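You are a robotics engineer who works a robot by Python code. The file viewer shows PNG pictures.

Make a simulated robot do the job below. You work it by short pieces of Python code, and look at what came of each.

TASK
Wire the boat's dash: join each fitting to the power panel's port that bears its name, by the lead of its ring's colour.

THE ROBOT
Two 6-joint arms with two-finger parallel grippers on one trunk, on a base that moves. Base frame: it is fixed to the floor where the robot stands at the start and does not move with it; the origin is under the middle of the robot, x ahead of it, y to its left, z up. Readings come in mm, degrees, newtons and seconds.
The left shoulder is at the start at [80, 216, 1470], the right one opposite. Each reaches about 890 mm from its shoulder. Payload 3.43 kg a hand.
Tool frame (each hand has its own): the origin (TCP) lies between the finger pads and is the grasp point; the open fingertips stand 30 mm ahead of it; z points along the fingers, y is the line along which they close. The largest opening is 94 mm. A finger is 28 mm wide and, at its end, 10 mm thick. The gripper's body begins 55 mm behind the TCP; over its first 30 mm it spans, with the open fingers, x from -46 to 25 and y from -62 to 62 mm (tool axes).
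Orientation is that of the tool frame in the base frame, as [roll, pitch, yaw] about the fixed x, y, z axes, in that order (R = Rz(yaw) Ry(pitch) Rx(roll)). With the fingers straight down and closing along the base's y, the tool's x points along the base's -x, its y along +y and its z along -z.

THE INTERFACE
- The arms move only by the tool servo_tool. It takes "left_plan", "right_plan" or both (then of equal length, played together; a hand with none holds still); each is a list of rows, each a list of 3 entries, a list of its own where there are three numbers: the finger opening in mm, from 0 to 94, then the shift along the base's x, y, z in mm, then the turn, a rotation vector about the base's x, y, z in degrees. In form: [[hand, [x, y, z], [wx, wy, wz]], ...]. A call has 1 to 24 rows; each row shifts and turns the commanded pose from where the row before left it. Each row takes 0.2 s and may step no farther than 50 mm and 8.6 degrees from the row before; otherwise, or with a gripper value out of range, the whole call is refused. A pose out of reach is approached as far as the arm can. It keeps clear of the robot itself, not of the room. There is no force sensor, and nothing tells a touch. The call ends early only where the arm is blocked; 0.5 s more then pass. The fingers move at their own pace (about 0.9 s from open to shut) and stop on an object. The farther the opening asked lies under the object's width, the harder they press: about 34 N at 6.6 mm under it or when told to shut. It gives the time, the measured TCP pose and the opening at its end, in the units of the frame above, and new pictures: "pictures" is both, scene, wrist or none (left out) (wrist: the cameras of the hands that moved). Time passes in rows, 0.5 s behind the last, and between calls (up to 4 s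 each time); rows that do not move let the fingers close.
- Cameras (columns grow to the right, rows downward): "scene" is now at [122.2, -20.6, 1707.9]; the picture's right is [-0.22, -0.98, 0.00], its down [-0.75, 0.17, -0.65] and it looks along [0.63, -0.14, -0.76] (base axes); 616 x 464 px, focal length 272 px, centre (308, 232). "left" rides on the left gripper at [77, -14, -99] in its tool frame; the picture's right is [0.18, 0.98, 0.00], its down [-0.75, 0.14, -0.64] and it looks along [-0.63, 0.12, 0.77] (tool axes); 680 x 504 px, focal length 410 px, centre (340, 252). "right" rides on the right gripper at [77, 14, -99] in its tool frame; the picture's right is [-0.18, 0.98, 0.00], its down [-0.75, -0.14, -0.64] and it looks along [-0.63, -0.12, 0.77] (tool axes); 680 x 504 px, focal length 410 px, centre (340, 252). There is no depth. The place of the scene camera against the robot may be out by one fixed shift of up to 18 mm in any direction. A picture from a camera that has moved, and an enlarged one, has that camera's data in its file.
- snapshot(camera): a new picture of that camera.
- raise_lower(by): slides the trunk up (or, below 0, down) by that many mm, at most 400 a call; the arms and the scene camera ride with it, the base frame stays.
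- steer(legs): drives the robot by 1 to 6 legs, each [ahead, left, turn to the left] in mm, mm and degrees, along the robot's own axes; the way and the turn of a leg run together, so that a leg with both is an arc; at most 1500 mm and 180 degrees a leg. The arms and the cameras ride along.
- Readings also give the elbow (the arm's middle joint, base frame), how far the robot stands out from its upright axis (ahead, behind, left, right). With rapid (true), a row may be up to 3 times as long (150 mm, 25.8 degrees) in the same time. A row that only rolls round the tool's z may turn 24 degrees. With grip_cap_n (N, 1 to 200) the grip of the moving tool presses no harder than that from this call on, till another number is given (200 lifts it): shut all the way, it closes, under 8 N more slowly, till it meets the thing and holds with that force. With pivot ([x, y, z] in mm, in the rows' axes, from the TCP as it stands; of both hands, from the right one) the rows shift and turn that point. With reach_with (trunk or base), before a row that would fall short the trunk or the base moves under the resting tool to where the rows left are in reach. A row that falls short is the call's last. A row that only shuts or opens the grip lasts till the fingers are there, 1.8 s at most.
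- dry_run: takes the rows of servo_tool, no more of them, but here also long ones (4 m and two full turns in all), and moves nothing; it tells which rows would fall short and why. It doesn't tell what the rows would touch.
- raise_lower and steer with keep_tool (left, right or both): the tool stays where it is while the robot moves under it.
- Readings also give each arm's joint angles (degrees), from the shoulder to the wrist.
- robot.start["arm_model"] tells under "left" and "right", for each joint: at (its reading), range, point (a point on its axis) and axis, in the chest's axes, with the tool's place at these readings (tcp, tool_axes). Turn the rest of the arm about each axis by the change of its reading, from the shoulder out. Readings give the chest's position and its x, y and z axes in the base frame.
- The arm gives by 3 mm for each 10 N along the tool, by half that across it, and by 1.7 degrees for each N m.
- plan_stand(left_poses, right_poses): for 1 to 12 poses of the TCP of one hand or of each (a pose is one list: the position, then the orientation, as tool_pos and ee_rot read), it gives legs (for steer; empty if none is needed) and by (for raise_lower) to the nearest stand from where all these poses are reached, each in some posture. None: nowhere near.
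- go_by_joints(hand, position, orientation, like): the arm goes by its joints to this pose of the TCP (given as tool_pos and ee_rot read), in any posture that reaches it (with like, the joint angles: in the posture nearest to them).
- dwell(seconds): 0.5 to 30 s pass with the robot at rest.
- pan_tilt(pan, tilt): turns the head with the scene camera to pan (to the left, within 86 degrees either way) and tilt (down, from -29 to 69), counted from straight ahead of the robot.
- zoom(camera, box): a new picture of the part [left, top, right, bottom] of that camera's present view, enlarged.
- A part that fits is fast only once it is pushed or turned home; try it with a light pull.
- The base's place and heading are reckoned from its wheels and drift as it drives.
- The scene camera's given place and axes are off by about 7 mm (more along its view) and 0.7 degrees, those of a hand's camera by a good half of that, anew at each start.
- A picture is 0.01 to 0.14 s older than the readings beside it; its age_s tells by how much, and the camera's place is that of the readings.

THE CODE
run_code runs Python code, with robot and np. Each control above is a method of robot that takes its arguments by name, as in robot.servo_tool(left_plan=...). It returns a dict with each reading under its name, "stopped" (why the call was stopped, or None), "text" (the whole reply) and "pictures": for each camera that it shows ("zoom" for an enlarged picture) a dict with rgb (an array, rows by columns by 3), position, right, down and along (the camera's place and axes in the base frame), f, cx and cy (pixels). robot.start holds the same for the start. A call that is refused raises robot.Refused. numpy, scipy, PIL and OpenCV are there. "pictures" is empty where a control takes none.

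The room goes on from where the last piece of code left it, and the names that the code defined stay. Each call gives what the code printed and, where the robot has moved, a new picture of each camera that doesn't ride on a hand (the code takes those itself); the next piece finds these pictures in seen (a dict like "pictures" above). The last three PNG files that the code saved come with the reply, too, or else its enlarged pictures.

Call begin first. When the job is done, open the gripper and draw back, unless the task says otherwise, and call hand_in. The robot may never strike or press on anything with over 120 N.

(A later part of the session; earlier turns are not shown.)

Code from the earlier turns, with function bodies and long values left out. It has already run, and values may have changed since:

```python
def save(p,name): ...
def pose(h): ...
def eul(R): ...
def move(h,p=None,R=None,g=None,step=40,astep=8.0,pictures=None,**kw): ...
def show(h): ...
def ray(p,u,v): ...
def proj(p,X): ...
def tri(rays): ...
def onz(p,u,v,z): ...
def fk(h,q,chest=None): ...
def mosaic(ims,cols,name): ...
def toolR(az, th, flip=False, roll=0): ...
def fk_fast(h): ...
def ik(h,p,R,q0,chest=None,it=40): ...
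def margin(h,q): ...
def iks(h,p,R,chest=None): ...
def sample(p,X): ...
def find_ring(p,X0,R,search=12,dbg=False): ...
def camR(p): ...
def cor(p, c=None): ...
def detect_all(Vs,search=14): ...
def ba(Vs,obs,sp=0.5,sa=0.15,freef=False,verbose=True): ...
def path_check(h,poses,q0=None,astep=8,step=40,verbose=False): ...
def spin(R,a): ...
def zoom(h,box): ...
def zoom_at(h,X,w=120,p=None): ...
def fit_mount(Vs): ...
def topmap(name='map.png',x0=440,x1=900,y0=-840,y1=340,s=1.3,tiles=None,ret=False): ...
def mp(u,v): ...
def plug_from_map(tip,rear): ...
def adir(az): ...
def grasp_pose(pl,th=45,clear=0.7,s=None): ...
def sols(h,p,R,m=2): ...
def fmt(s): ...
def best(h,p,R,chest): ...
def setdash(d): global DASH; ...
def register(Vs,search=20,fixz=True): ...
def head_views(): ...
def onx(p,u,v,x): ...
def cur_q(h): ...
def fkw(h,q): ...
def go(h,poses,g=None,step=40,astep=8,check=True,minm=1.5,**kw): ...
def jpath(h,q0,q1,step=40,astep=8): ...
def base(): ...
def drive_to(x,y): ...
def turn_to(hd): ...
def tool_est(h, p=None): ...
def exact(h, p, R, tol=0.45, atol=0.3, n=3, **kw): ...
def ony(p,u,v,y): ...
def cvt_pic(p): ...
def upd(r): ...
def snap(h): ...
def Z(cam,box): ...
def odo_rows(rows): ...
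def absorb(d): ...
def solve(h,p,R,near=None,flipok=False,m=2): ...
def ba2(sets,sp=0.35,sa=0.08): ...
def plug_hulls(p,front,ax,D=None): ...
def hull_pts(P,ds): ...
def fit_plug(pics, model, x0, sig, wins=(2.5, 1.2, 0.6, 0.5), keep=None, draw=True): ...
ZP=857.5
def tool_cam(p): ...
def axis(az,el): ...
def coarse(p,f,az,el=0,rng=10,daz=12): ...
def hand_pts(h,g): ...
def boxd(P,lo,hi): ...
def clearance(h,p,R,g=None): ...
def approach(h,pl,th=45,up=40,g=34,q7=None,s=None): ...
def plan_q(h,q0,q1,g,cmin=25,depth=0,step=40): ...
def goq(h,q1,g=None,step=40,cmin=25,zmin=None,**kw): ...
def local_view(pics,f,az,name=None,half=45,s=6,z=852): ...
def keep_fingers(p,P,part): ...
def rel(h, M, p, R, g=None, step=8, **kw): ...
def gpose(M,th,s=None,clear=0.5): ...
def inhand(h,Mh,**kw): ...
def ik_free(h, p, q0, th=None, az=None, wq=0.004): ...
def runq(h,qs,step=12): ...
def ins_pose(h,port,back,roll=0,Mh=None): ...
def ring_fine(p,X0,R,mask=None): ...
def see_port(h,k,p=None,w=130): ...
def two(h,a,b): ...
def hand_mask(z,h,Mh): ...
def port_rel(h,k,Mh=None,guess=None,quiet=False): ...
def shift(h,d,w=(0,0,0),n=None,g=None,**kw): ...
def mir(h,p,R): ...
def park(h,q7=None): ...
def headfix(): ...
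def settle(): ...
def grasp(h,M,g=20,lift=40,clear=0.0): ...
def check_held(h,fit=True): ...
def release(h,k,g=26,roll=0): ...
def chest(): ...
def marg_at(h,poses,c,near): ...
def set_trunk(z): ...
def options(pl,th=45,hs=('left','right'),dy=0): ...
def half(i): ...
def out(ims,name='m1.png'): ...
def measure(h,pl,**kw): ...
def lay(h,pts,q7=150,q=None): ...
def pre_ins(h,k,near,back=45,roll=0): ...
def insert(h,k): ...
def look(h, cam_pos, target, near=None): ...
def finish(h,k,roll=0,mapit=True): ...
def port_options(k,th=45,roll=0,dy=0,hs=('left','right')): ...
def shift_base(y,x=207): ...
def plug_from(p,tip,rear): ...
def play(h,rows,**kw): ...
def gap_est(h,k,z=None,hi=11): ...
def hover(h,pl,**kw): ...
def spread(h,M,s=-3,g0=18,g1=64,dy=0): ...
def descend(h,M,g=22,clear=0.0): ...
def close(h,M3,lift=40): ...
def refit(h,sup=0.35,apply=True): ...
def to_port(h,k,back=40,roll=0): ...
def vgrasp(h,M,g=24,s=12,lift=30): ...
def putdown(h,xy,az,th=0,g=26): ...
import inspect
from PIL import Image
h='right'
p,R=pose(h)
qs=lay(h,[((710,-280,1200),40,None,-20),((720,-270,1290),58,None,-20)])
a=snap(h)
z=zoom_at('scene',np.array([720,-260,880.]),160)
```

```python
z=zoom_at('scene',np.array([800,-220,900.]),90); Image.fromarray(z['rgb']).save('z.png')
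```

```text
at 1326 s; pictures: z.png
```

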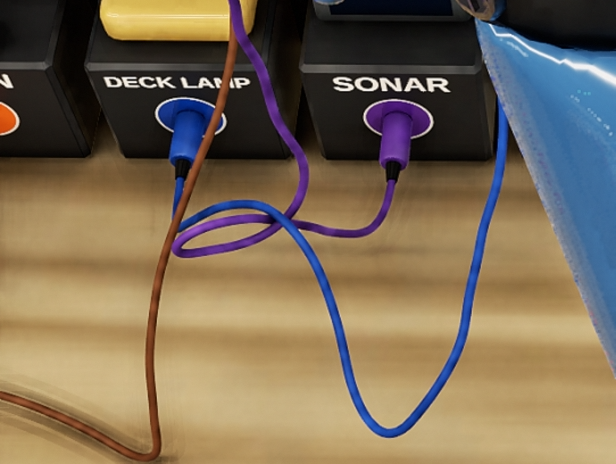

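```python
qs=lay(h,[((730,-300,1350),70,None,-20)])
runq(h,qs,step=8)
z=zoom_at('scene',np.array([800,-220,900.]),110); Image.fromarray(z['rgb']).save('z.png')
```

```text
q [-35.  27.   0. 130.   0. -87. -20.] P [ 730. -300. 1350.] tilt 70 az 36
at 1329 s; pictures: scene, z.png
```

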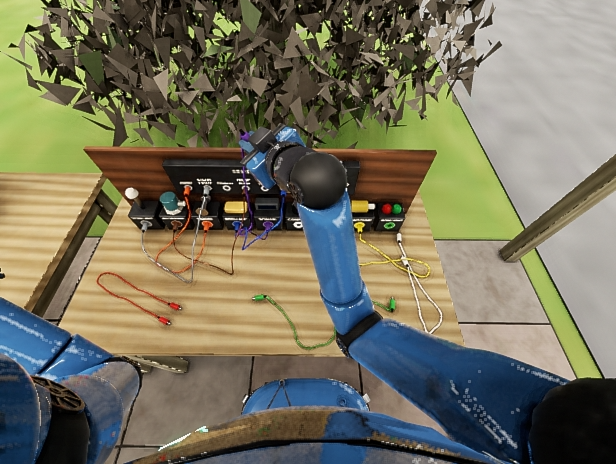

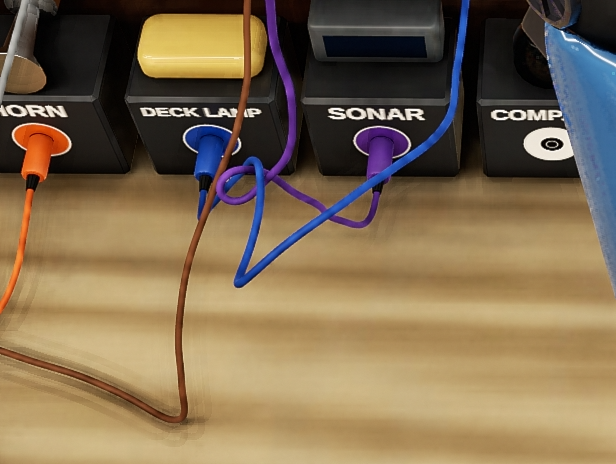

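```python
qs=lay(h,[((700,-380,1310),62,None,-40),((690,-460,1250),52,None,-60)])
runq(h,qs,step=10)
z=zoom_at('scene',np.array([800,-260,900.]),130); Image.fromarray(z['rgb']).save('z.png')
```

```text
q [-29.  19.   0. 141.   0. -98. -40.] P [ 700. -380. 1310.] tilt 62 az 30
q [ -31.   13.    0.  142.  -23. -105.  -60.] P [ 690. -460. 1250.] tilt 52 az 3
at 1334 s; pictures: scene, z.png
```

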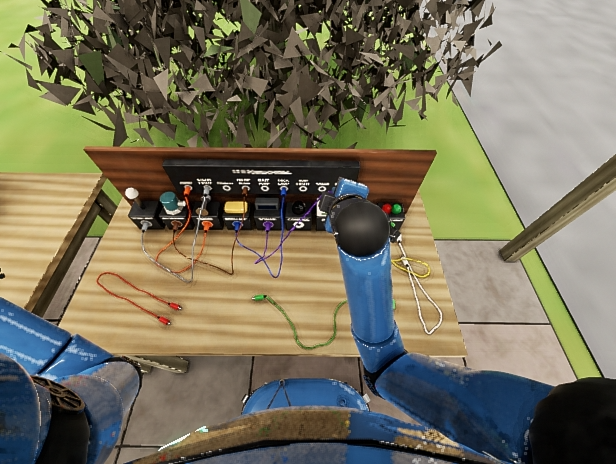

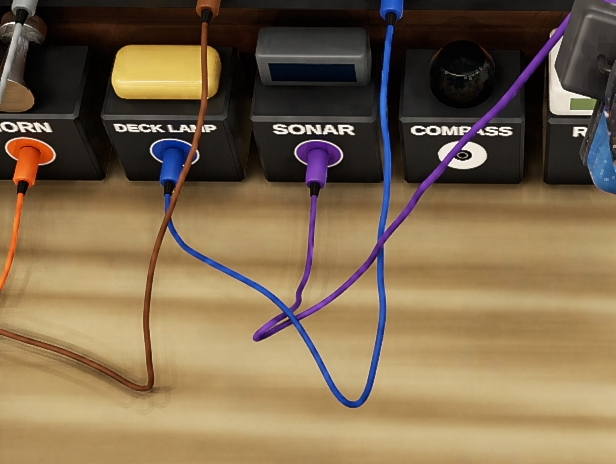

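```python
qs=lay(h,[((690,-530,1230),48,None,-80)])
runq(h,qs,step=10)
z=zoom_at('scene',np.array([760,-330,900.]),160); Image.fromarray(z['rgb']).save('z.png')
```

```text
q [ -24.   11.    0.  142.  -28. -109.  -80.] P [ 690. -530. 1230.] tilt 48 az -12
at 1336 s; pictures: scene, z.png
```

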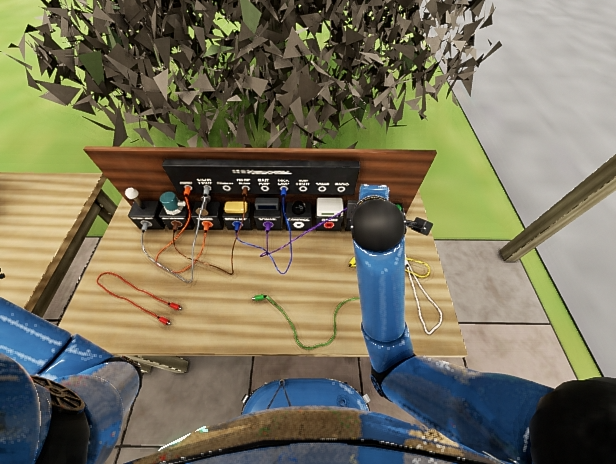

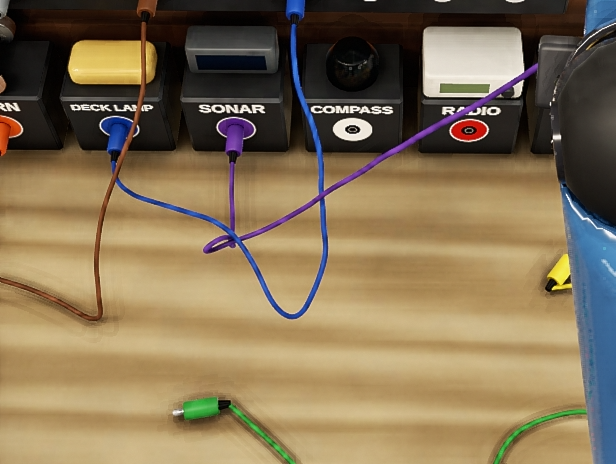

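```python
qs=lay(h,[((650,-480,1130),30,None,-100),((600,-460,1010),8,None,-120),((600,-450,940),1,None,-130)])
runq(h,qs,step=12)
go(h,[([660,-445,925],toolR(355,0,True))],step=12)
putdown(h,(715,-445),355)
a=snap(h); park(h); headfix(); topmap(y1=380,y0=-880,s=1.2); out([a['rgb']])
```

```text
q [ -24.    3.    0.  137.   -7. -110. -100.] P [ 650. -480. 1130.] tilt 30 az 10
q [ -26.   -2.    0.  122.   -0. -110. -120.] P [ 600. -460. 1010.] tilt 10 az 26
q [ -27.    0.    0.  107.   -0. -106. -130.] P [ 600. -450.  940.] tilt 1 az 26
at 1355 s; pictures: scene, map.png, m1.png
```

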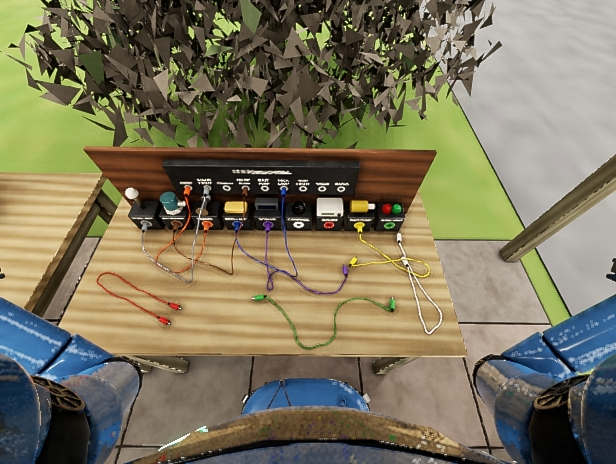

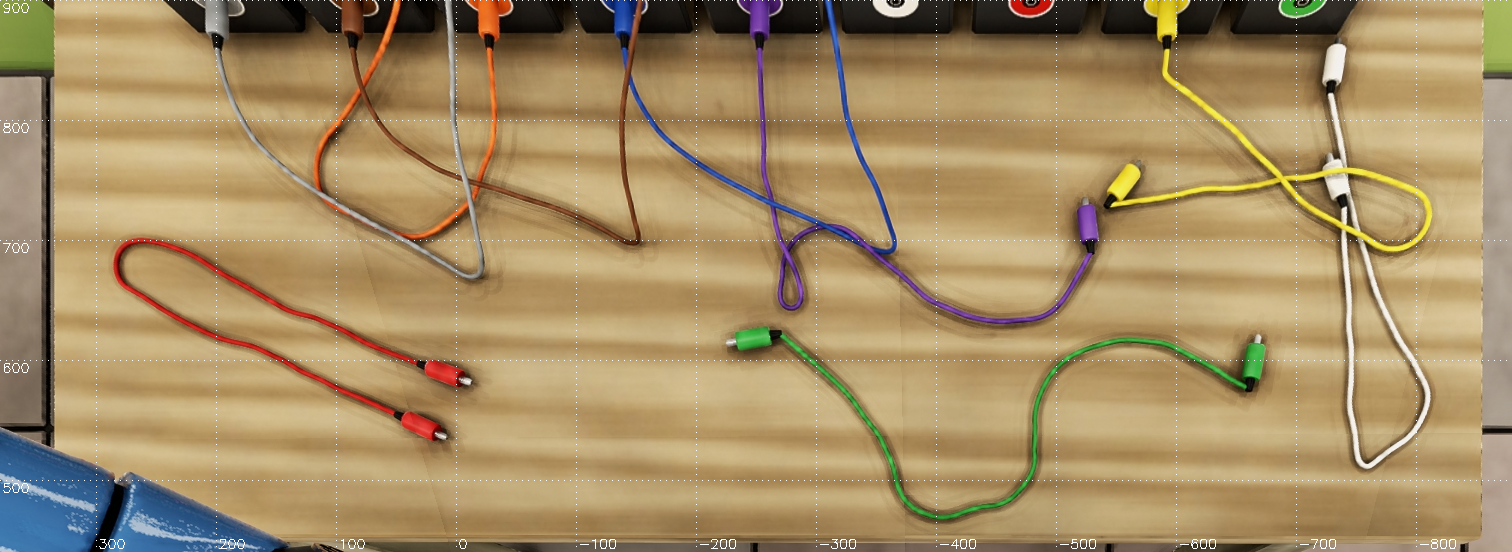

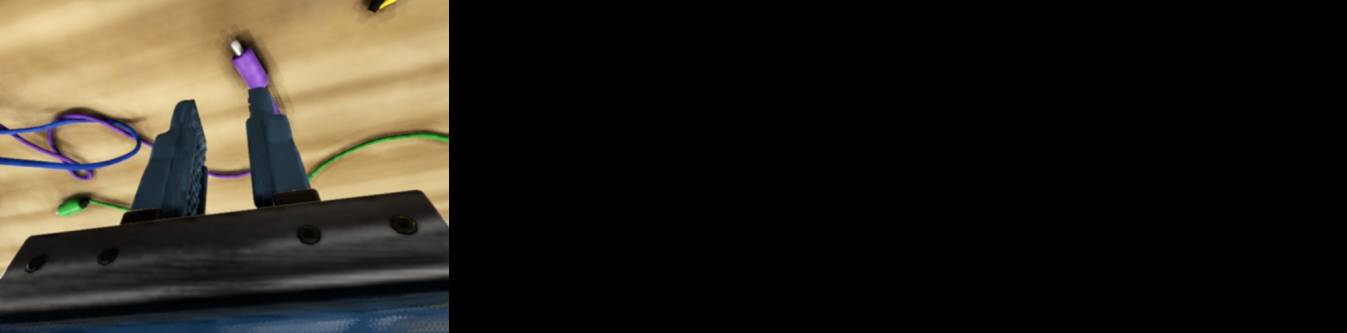

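```python
pl=plug_from_map((1086,198),(1091,253)); print(pl)
print(options(pl)); print(port_options('P7'))
h='left'; M,ims=hover(h,pl,th=45,q7=-120,g=28)
```

```text
{'front': array([ 726.27, -525.79,  857.5 ]), 'az': np.float64(5.1944289077348955)}
{('left', 1330): (29, -122), ('left', 1360): (33, -118), ('left', 1390): (38, -115), ('left', 1420): (40, -111), ('left', 1450): (35, -106), ('left', 1480): (29, -101), ('right', 1330): (2, -168), ('right', 1360): (3, -167), ('right', 1390): (4, -166), ('right', 1420): (5, -165), ('right', 1450): (6, -164), ('right', 1480): (7, -162)}
{('left', 1330): (17, -154), ('left', 1360): (18, -153), ('left', 1390): (20, -151), ('left', 1420): (22, -149), ('left', 1450): (24, -147), ('left', 1480): (26, -145), ('right', 1330): (8, -163), ('right', 1360): (9, -161), ('right', 1390): (11, -160), ('right', 1420): (12, -159), ('right', 1450): (13, -157), ('right', 1480): (15, -156)}
q [ -54.   16.    0.   65.  -43.  -62. -107.] m 53 dash clearance 146
plug [ 726.98 -525.09  859.77    7.28   -0.17] n 143 inl 0.96 med 0.004 | in tool [-22.14   2.32  66.56] th 45.3 side -2.1
at 1363 s; pictures: scene, m1.png
```

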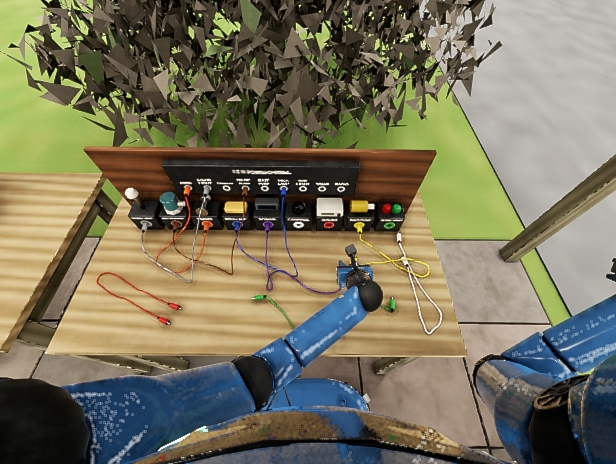

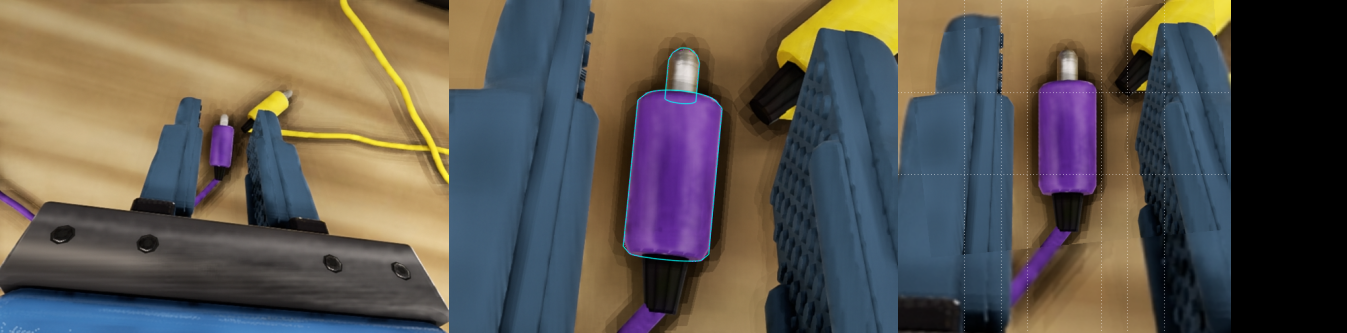

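```python
ims=grasp(h,M,g=22); out(ims)
```

```text
plug [ 727.73 -525.98  859.4     7.4    -0.24] n 114 inl 0.96 med 0.019 | in tool [-2.57 -1.41 51.65] th 45.3 side 0.0
plug [ 728.15 -526.36  859.85    7.13   -0.35] n 143 inl 0.94 med 0.032 | in tool [ 6.79  0.08 40.92] th 45.4 side 0.2
plug [ 727.74 -525.29  860.66    7.34   -0.31] n 87 inl 0.93 med 0.041 | in tool [ 6.41 -0.51 41.22] th 45.0 side 0.0
gap 13.3 13.3 held [ 6.6  -0.51 41.07] fwd/up [ 33.71 -24.37]
at 1367 s; pictures: scene, m1.png
```

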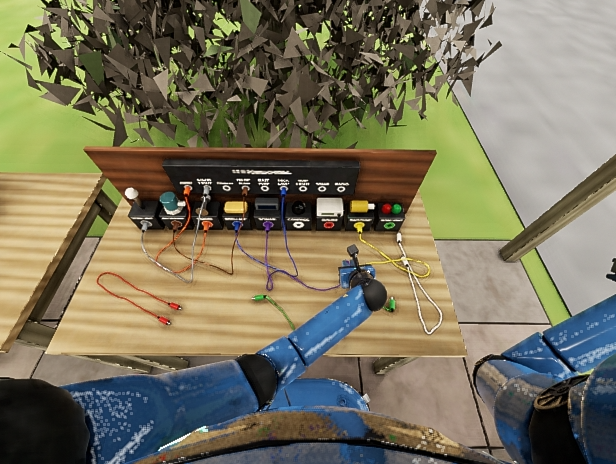

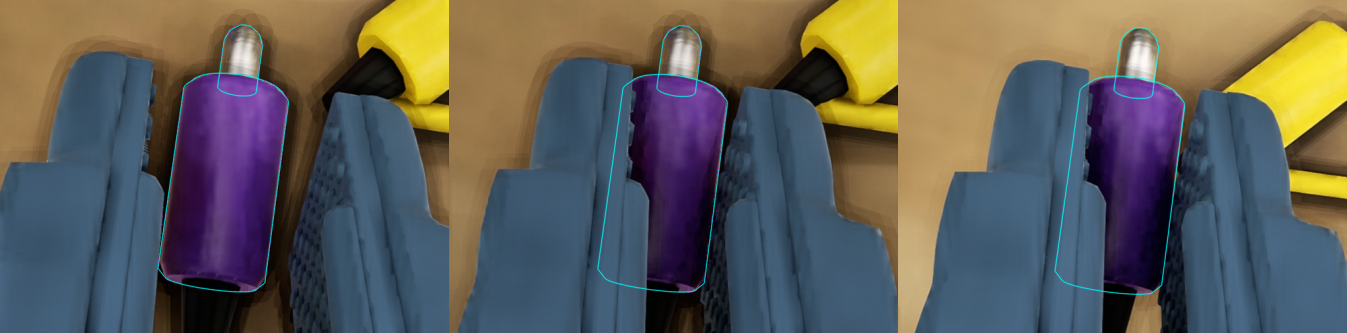

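```python
p,R=ins_pose(h,'P7',130); print(p)
go(h,[([700,-500,1000],toolR(4,45,True)),(p+[0,0,10],R)],step=14)
ims=to_port(h,'P7'); z=zoom_at('scene',np.array([780,-350,900.]),180); out(ims+[z['rgb']])
```

```text
[ 758.29 -445.49 1049.73]
refit [ 33.72   0.42 -24.83   1.1   -0.28] was [ 33.71   0.51 -24.37] inl 0.71 86
pre [ -32.   24.    0.   84.  -23.  -68. -149.] 23 end [ -29.   31.    0.   72.  -22.  -63. -150.] 22
at 1372 s; pictures: scene, m1.png
```

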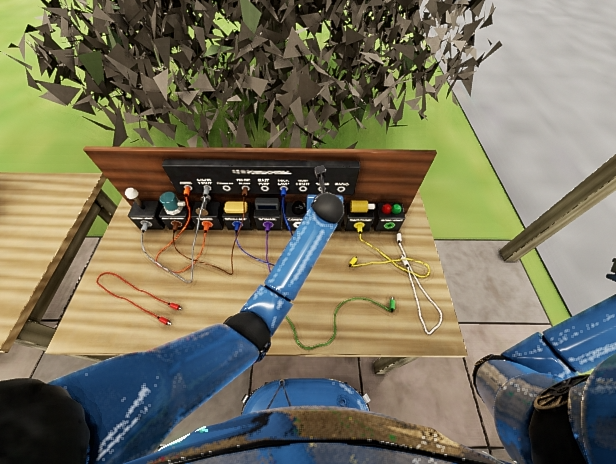

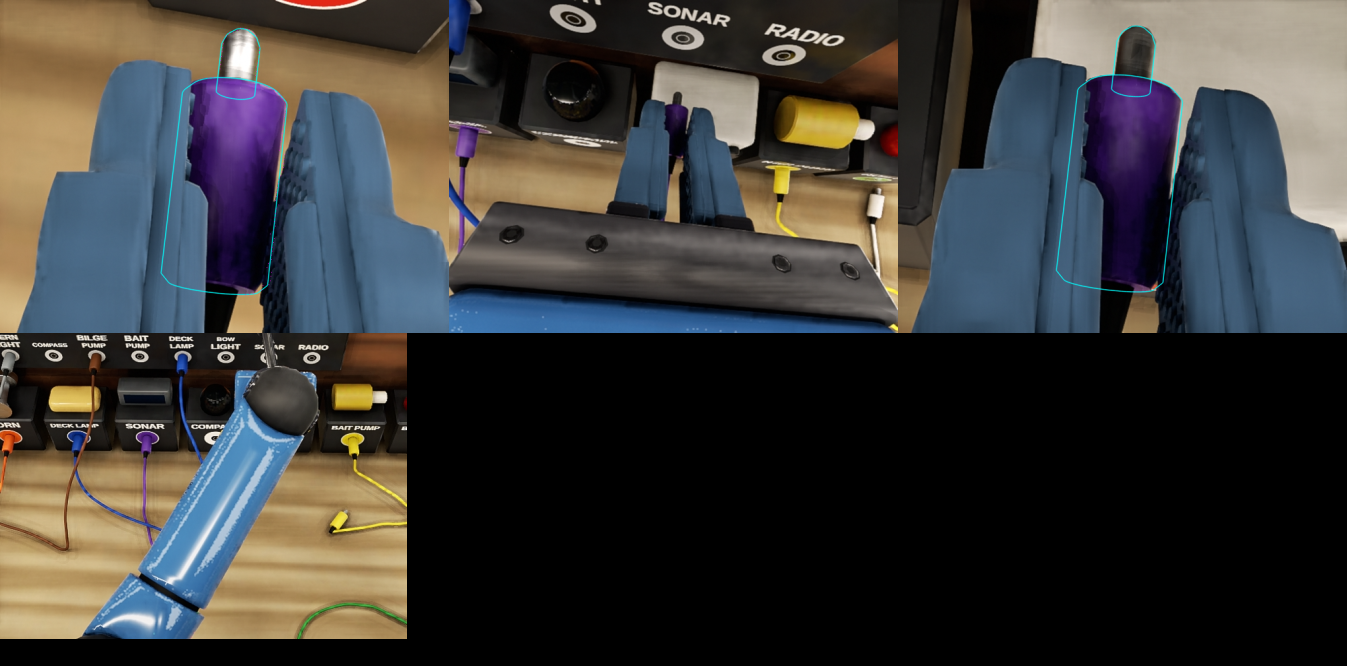

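```python
finish(h,'P7')
```

```text
P7 port-plug [41.17  0.62  0.59] port dev [ 1.67  0.84 -0.07] n 114 rms 0.033 Rz/Ry 1.003 axis az/el -0.1 -0.4
P7 port-plug [19.4   1.11 -0.47] port dev [ 3.2   1.04 -0.77] n 117 rms 0.036 Rz/Ry 1.005 axis az/el -0.1 -0.3
P7 port-plug [14.14 -0.53 -1.36] port dev [ 1.78  0.37 -0.4 ] n 106 rms 0.032 Rz/Ry 1.007 axis az/el -0.2 -0.4
P7 port-plug [11.99 -0.08 -0.05] port dev [ 2.7   0.58 -0.61] n 105 rms 0.034 Rz/Ry 1.008 axis az/el -0.1 -0.4
gaps: entering 6.0 pushed 0.1 pulled 0.1
seated True
at 1389 s; pictures: scene, m1.png, map.png
```

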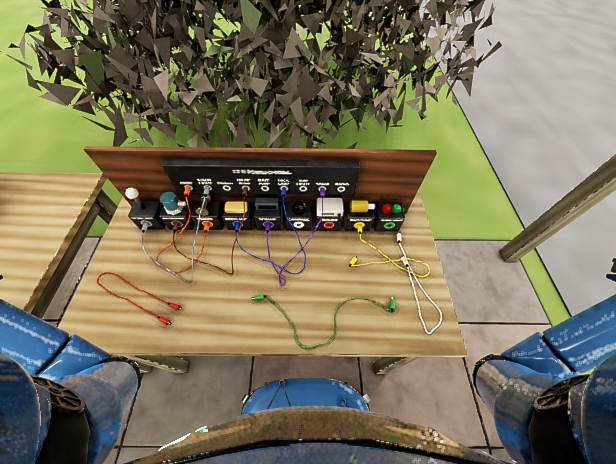

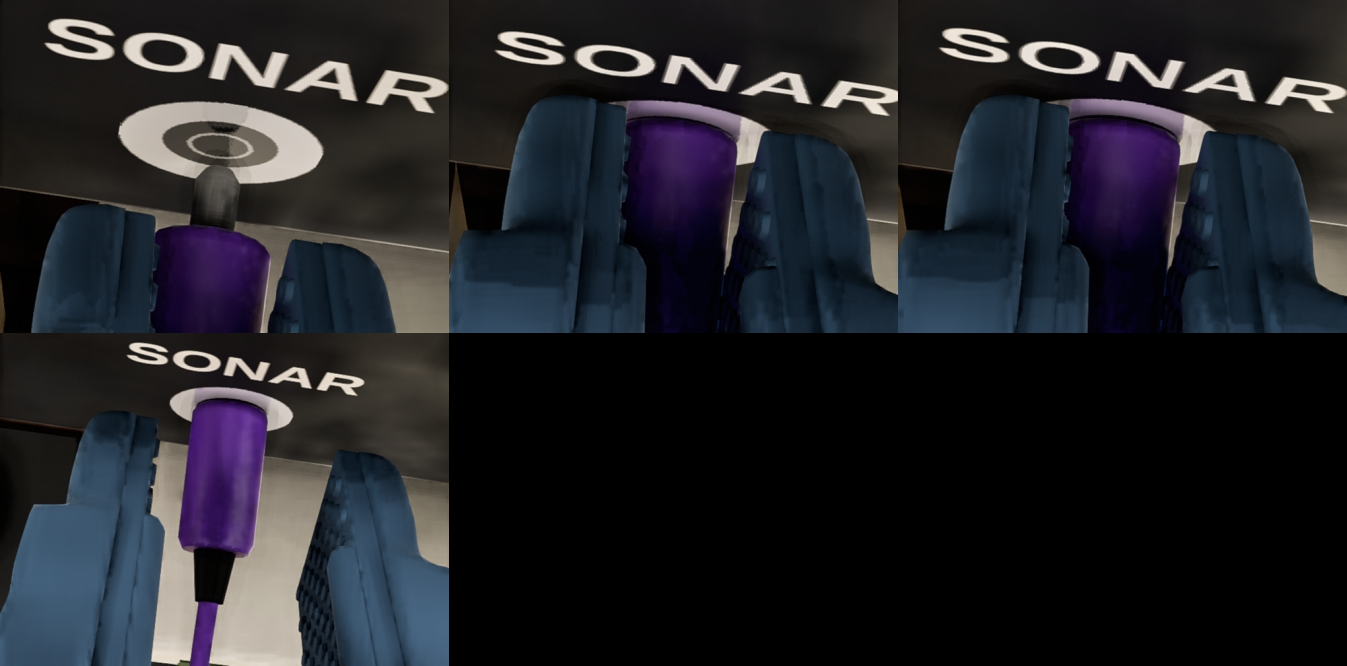

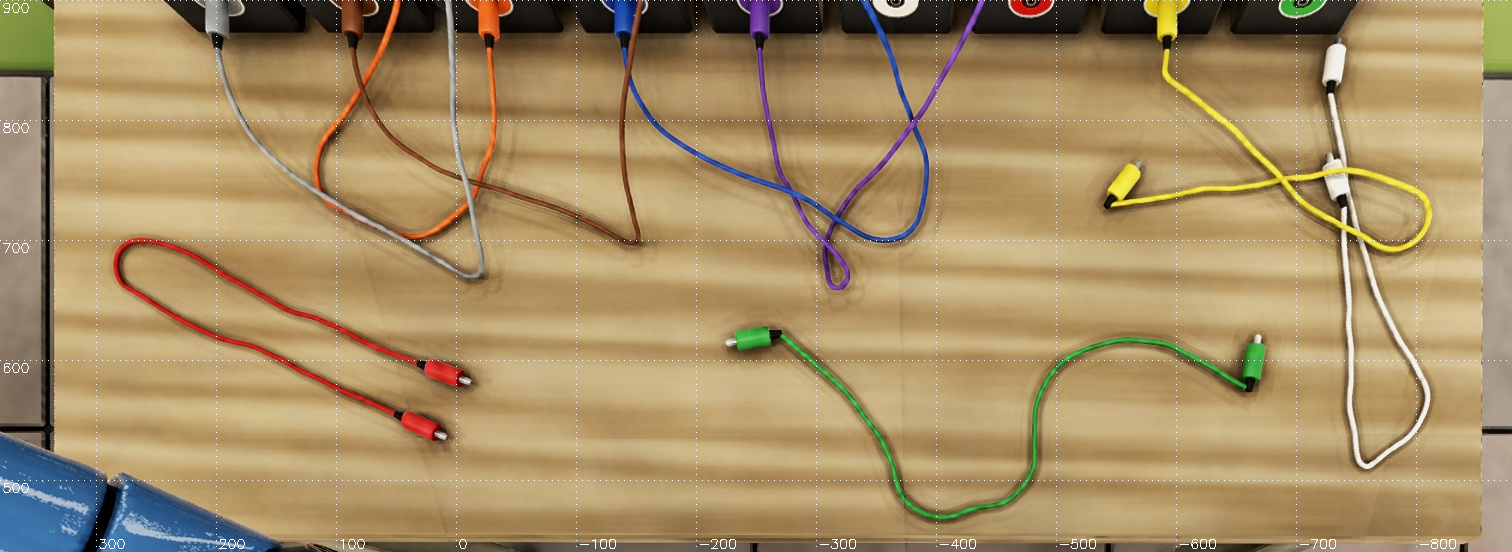

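```python
pl=plug_from_map((1140,160),(1108,208)); print(pl)
print(options(pl)); print(port_options('P4'))
z=zoom_at('scene',np.array([760,-680,860.]),110); Image.fromarray(z['rgb']).save('z.png')
```

```text
{'front': array([ 758.52, -564.57,  857.5 ]), 'az': np.float64(-33.69006752597976)}
{('left', 1330): (-1, -172), ('left', 1360): (-1, -171), ('left', 1390): (0, -170), ('left', 1420): (1, -169), ('left', 1450): (1, -168), ('left', 1480): (2, -166), ('right', 1330): (26, -124), ('right', 1360): (31, -121), ('right', 1390): (35, -117), ('right', 1420): (39, -114), ('right', 1450): (43, -110), ('right', 1480): (43, -105)}
{('left', 1390): (0, -171), ('left', 1420): (1, -170), ('left', 1450): (1, -169), ('left', 1480): (2, -169), ('right', 1330): (27, -145), ('right', 1360): (29, -143), ('right', 1390): (31, -141), ('right', 1420): (30, -138), ('right', 1450): (26, -136), ('right', 1480): (22, -133)}
at 1389 s; pictures: z.png
```

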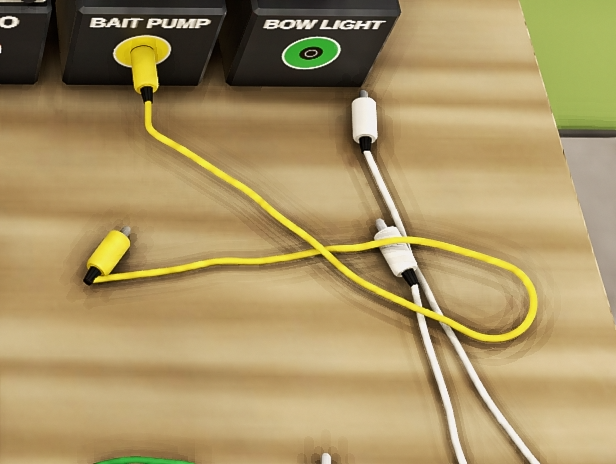

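```python
h='right'; M,ims=hover(h,pl,th=45,q7=-110,g=28)
```

```text
q [ -24.    1.    0.   84.  -42.  -65. -110.] m 50 dash clearance 102
plug [ 758.15 -562.33  857.27  -36.95   -0.11] n 141 inl 0.95 med 0.017 | in tool [-23.66  -1.91  66.59] th 45.1 side 3.4
at 1394 s; pictures: scene, m1.png
```

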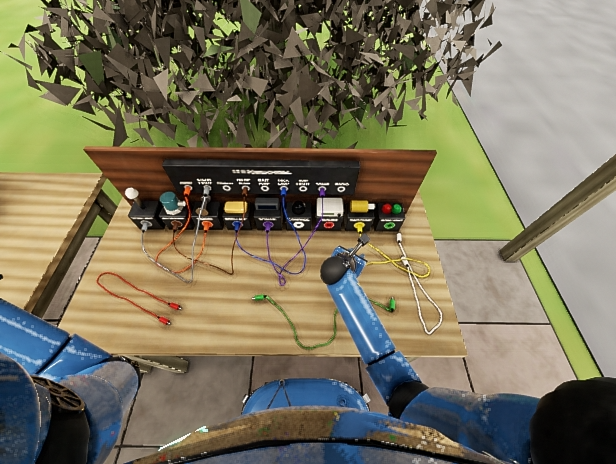

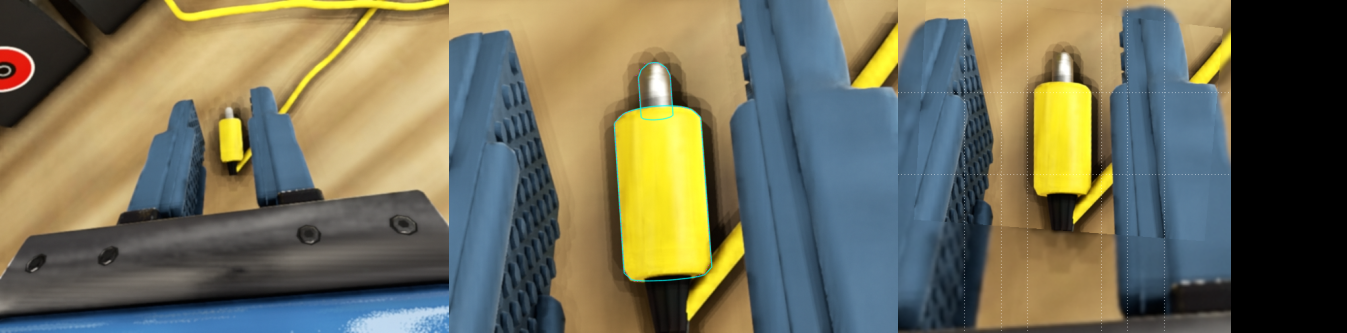

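```python
def comb(h,M,g=44,s0=-8,s1=45,lat=0):
    p,R=gpose(M,M['th'],s0,0.8); d=adir(M['az']); l=np.array([-d[1],d[0],0])*lat
    rel(h,M,p+l+[0,0,15],R,g=g); shift(h,[0,0,-15],n=3); a=snap(h); shift(h,-d*(s1-s0),n=8); b=snap(h); shift(h,d*(s1-28)-l+[0,0,45],n=4); c=snap(h)
    return [a['rgb'],b['rgb'],c['rgb']]
out(comb(h,M))
```

```text
at 1400 s; pictures: scene, m1.png
```

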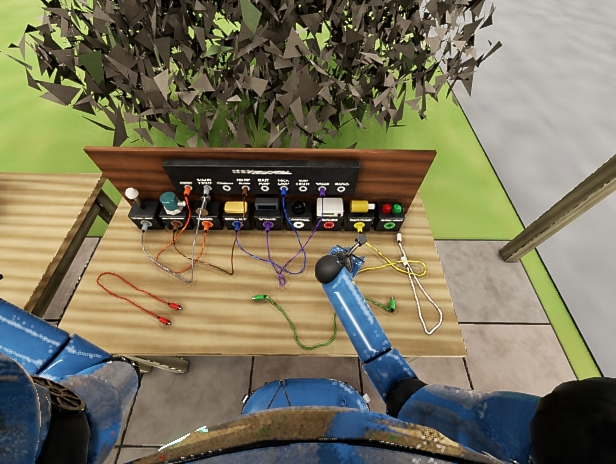

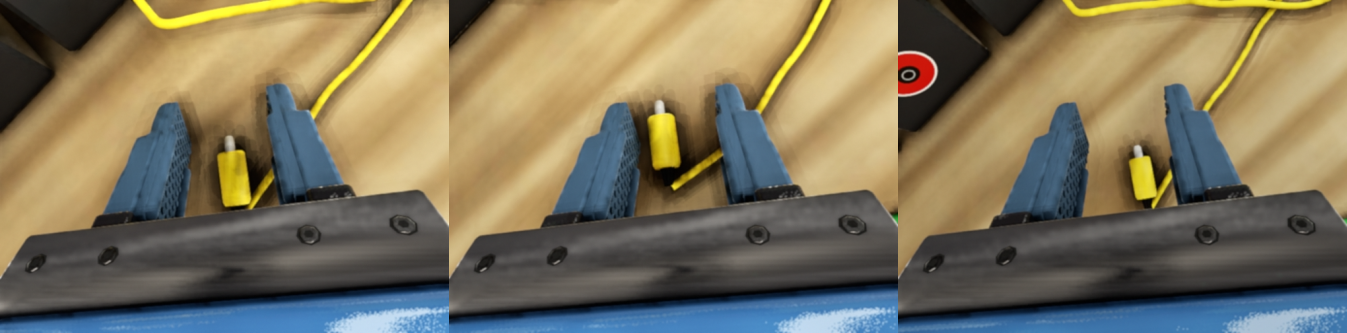

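```python
import types
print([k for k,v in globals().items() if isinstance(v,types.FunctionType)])
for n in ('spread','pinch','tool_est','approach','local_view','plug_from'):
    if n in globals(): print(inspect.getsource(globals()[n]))
shift(h,[0,0,40]); park(h); headfix(); topmap(y1=380,y0=-880,s=1.2)
```

```text
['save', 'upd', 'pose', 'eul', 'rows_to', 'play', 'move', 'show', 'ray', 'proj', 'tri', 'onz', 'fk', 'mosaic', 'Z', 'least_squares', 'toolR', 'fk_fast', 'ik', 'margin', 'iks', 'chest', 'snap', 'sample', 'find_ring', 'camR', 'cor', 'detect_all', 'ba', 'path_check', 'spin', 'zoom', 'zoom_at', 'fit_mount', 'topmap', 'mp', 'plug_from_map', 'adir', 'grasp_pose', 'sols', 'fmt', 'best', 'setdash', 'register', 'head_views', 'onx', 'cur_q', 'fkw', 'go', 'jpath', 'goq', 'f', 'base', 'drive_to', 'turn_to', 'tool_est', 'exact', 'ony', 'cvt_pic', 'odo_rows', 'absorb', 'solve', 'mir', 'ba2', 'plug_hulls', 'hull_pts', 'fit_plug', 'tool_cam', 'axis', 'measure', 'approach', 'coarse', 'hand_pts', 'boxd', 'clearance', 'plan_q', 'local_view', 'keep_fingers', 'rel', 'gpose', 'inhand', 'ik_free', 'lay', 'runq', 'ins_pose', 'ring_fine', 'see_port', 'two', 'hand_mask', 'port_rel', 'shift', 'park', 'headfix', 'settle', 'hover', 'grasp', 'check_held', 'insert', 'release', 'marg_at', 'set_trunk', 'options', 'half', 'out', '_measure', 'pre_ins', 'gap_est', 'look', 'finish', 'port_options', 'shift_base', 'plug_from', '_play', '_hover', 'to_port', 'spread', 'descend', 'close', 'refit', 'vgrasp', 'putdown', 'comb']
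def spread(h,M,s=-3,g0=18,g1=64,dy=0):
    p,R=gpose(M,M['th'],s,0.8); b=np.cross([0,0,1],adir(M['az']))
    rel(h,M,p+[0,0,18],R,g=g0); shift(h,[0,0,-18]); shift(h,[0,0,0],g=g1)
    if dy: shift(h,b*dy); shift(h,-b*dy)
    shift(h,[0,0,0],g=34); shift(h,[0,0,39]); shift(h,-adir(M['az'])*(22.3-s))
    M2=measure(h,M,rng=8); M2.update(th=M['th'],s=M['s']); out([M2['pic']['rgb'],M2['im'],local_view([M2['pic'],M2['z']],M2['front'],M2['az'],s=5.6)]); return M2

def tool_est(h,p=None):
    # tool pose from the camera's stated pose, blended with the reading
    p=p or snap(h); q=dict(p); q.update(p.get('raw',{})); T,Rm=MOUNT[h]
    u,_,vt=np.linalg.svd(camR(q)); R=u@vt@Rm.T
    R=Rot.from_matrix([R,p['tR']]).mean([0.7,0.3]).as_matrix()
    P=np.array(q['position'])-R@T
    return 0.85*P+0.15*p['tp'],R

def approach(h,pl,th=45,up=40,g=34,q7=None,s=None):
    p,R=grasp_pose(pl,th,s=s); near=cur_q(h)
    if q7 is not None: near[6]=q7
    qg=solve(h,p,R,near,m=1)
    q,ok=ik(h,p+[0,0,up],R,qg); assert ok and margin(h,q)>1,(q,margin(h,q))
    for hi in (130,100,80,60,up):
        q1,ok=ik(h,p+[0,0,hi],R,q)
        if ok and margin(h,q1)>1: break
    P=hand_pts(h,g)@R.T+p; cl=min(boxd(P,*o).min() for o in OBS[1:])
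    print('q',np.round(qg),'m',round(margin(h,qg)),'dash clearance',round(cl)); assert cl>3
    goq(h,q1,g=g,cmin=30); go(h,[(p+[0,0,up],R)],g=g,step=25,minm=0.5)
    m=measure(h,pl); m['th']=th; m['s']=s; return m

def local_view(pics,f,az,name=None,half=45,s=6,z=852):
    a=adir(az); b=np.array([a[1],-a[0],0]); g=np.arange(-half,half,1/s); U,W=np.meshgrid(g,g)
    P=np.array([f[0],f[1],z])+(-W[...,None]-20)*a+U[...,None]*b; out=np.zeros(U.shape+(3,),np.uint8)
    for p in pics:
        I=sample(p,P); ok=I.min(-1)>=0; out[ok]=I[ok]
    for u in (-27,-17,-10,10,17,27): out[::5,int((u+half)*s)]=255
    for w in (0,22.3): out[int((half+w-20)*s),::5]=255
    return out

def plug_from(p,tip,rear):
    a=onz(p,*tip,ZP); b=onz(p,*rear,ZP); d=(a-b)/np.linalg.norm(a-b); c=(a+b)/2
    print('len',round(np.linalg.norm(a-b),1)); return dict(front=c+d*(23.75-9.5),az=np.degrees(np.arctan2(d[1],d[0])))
at 1408 s; pictures: scene, map.png
```

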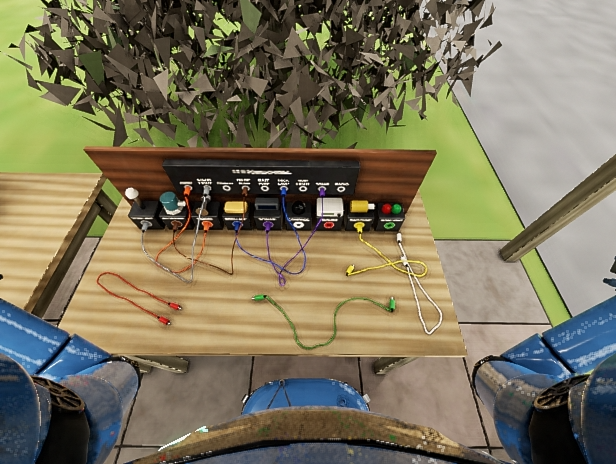

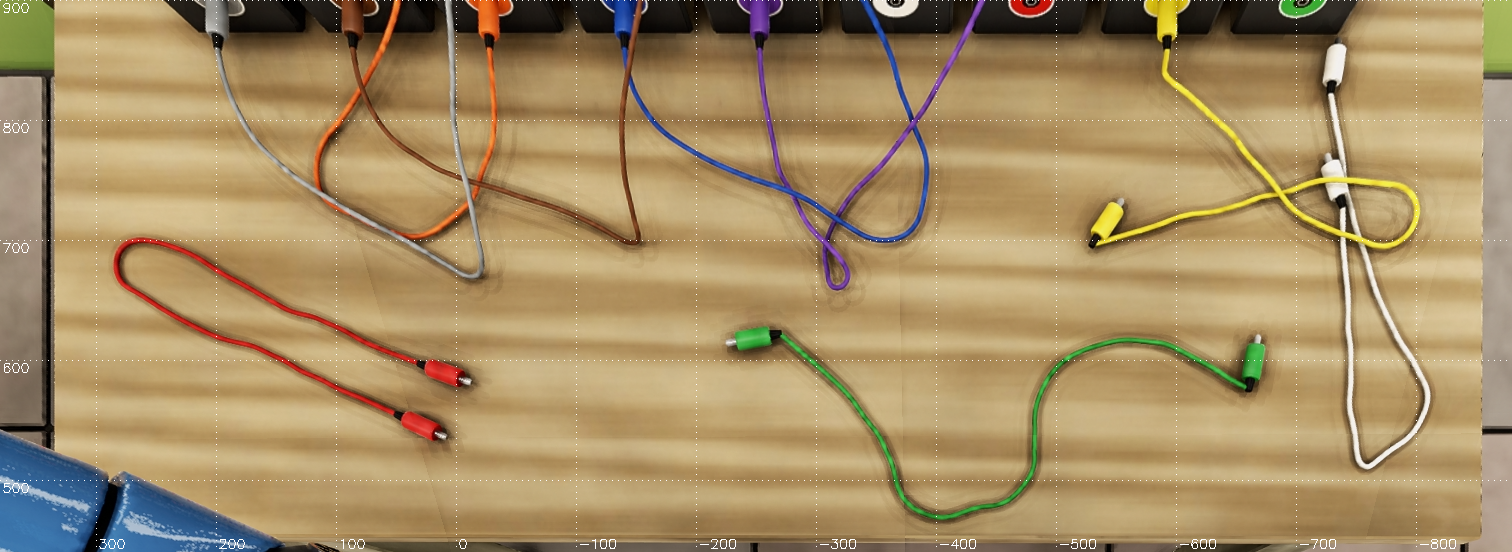

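```python
pl=plug_from_map((1122,198),(1092,246)); print(pl, options(pl,th=0,hs=('right',)), options(dict(front=np.array([745,-520,ZP]),az=0),th=0,hs=('right',)))
M,ims=hover(h,pl,th=0,q7=-130,g=28)
```

```text
{'front': array([ 727.08, -550.05,  857.5 ]), 'az': np.float64(-32.005383208083494)} {('right', 1360): (-2, -138), ('right', 1390): (3, -138), ('right', 1420): (8, -138), ('right', 1450): (13, -138), ('right', 1480): (18, -138)} {('right', 1360): (-1, -167), ('right', 1390): (4, -167), ('right', 1420): (4, -167), ('right', 1450): (4, -167), ('right', 1480): (4, -167)}
q [  -9.   13.    0.   80.    0.  -93. -138.] m 22 dash clearance 75
plug [ 726.42 -549.52  858.87  -33.58   -0.01] n 138 inl 0.96 med 0.02 | in tool [13.86 -1.09 63.79] th 0.2 side 1.6
at 1413 s; pictures: scene, m1.png
```

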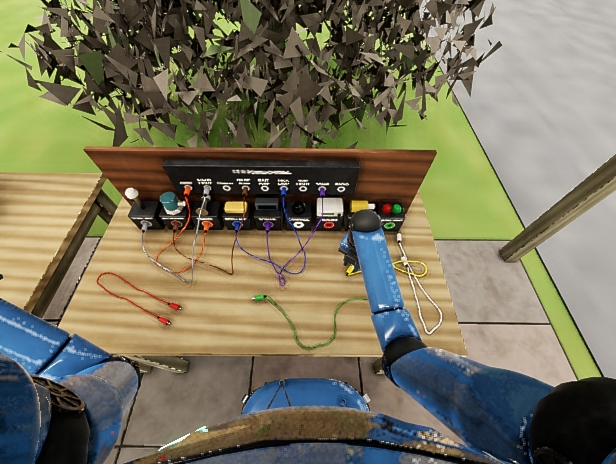

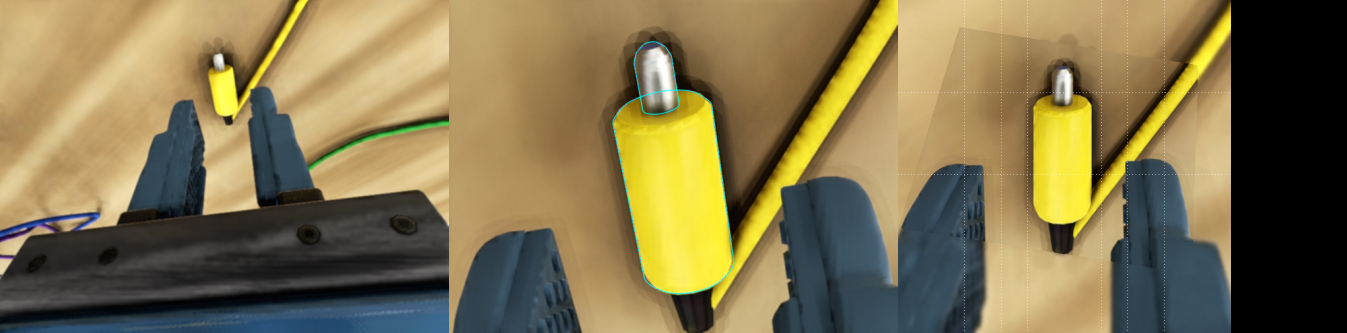

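```python
vgrasp(h,M,g=19,s=-4,lift=25); a=snap(h)
go(h,[([760,-500,905],toolR(-8,0,True))],step=10)
putdown(h,(785,-480),-3); b=snap(h); out([a['rgb'],b['rgb']]); print(cur_q(h))
```

```text
gap 13.8
[ -14.9   26.7    0.    72.3   -0.1  -98.8 -161.2]
at 1423 s; pictures: scene, m1.png
```

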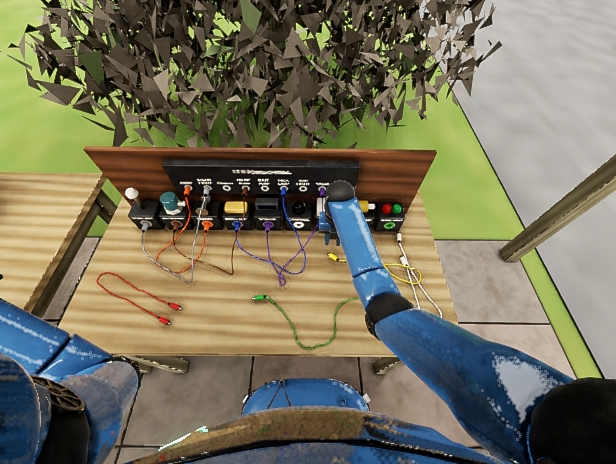

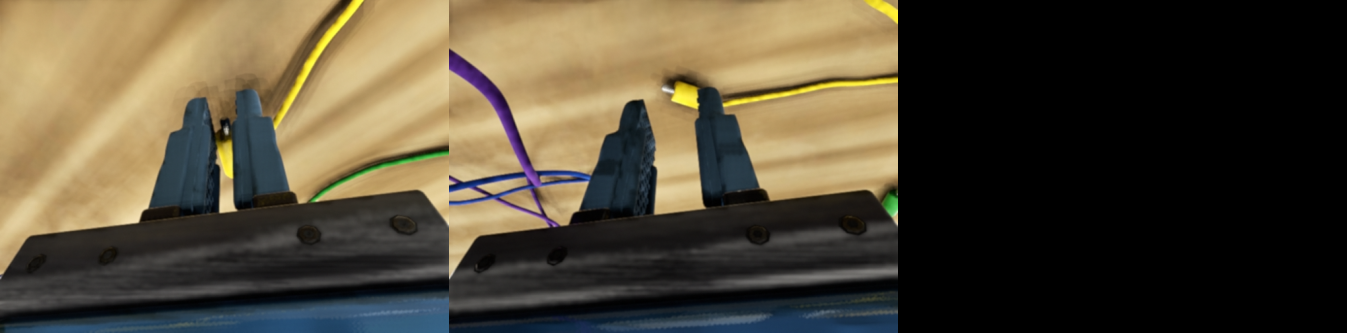

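```python
shift(h,[-40,-30,30],n=4); park(h); headfix(); topmap(y1=380,y0=-880,s=1.2)
```

```text
at 1429 s; pictures: scene, map.png
```

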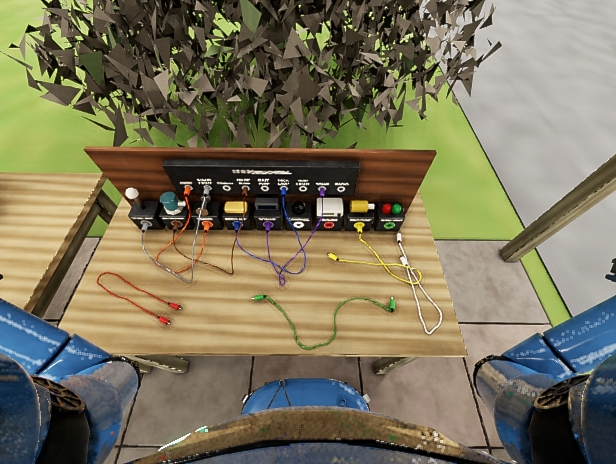

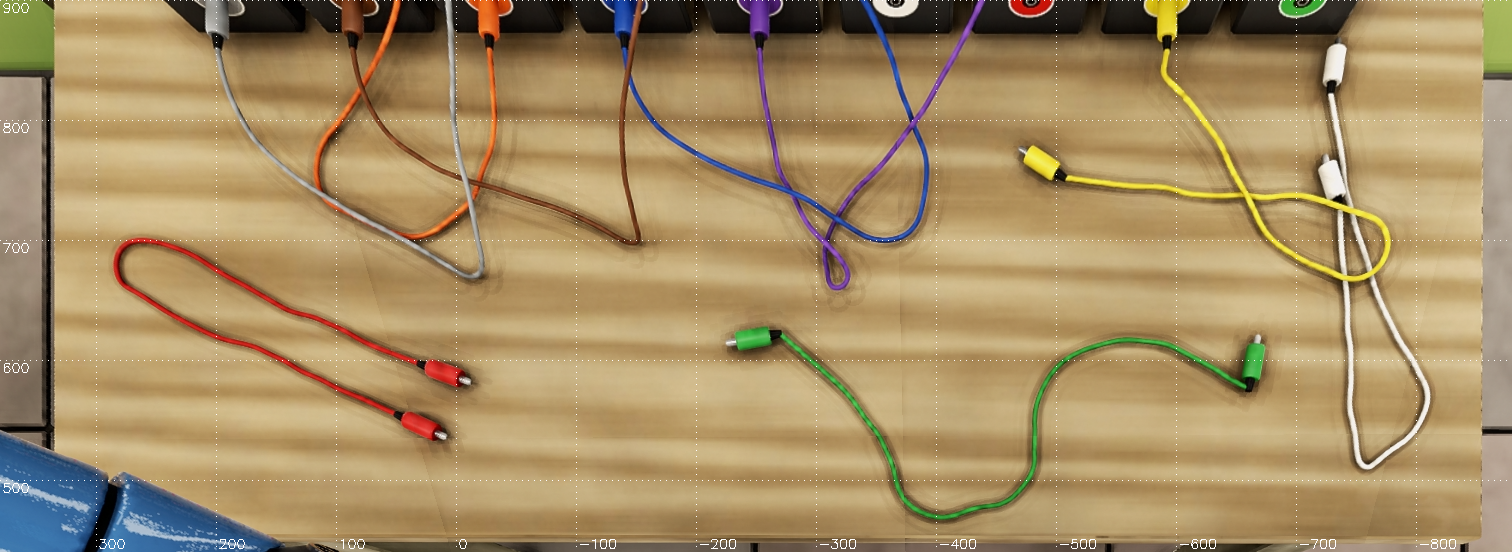

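```python
pl=plug_from_map((1019,150),(1066,180)); print(pl)
for dy in (0,80): print(dy,options(pl,dy=dy)); print('  P4',port_options('P4',dy=dy))
```

```text
{'front': array([ 770.17, -476.74,  857.5 ]), 'az': np.float64(57.44999650780658)}
0 {('left', 1330): (10, -74), ('left', 1360): (9, -68), ('right', 1330): (27, 123), ('right', 1360): (31, 120), ('right', 1390): (35, 116), ('right', 1420): (39, 113), ('right', 1450): (43, 109), ('right', 1480): (39, 104)}
  P4 {('left', 1390): (0, -171), ('left', 1420): (1, -170), ('left', 1450): (1, -170), ('left', 1480): (2, -169), ('right', 1330): (27, -145), ('right', 1360): (29, -143), ('right', 1390): (31, -141), ('right', 1420): (30, -138), ('right', 1450): (27, -136), ('right', 1480): (22, -133)}
80 {('right', 1330): (20, 114), ('right', 1360): (24, 111), ('right', 1390): (28, 107), ('right', 1420): (32, 103), ('right', 1450): (36, 99), ('right', 1480): (37, 95)}
  P4 {('left', 1330): (7, -164), ('left', 1360): (8, -163), ('left', 1390): (9, -162), ('left', 1420): (10, -161), ('left', 1450): (11, -159), ('left', 1480): (13, -158), ('right', 1330): (19, -153), ('right', 1360): (20, -151), ('right', 1390): (22, -149), ('right', 1420): (24, -147), ('right', 1450): (26, -145), ('right', 1480): (28, -143)}
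at 1429 s; pictures: none, as the robot has not moved
```

```python
h='right'; M,ims=hover(h,pl,th=45,q7=109,g=28)
```

```text
q [  2.   6.   0.  78.  42. -65. 109.] m 50 dash clearance 77
plug [ 771.82 -475.26  857.76   57.05   -0.68] n 141 inl 0.94 med 0.016 | in tool [-20.16   0.06  69.61] th 45.8 side 0.5
at 1437 s; pictures: scene, m1.png
```

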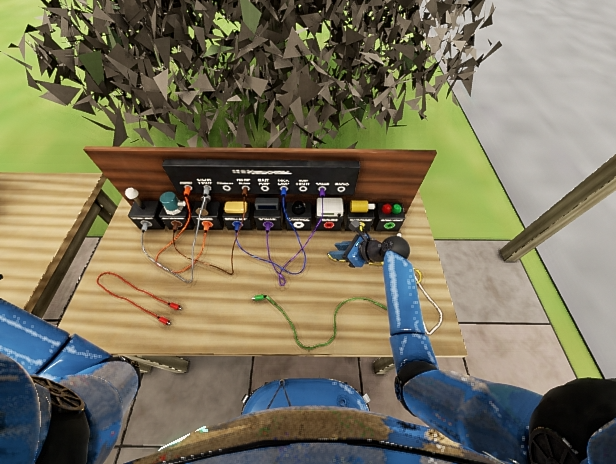

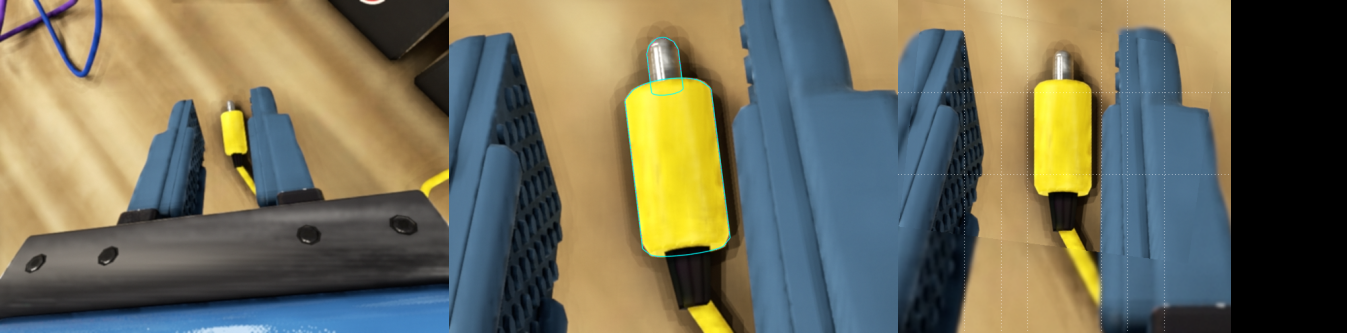

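```python
ims=grasp(h,M,g=22)
qs=lay(h,[((730,-480,980),25,None,120),((700,-480,1020),9,None,120)]); runq(h,qs,step=12)
a=snap(h); out(ims+[a['rgb']])
```

```text
plug [ 771.2  -474.99  857.32   57.03   -0.29] n 119 inl 0.88 med 0.021 | in tool [-3.86 -0.11 51.63] th 45.2 side 0.0
plug [ 771.58 -474.9   857.32   56.92   -0.11] n 137 inl 0.86 med 0.036 | in tool [ 5.78 -0.31 40.97] th 44.8 side 0.1
plug [ 772.63 -474.87  858.53   56.99   -0.48] n 81 inl 0.91 med 0.035 | in tool [ 6.74 -0.03 40.77] th 45.3 side -0.0
gap 13.4 13.4 held [ 6.26 -0.03 40.87] fwd/up [ 33.33 -24.47]
q [ -7.  10.   0.  98.  21. -95. 120.] P [ 730. -480.  980.] tilt 25 az 67
q [ -16.   12.    0.  107.    3. -110.  120.] P [ 700. -480. 1020.] tilt 9 az 34
at 1444 s; pictures: scene, m1.png
```

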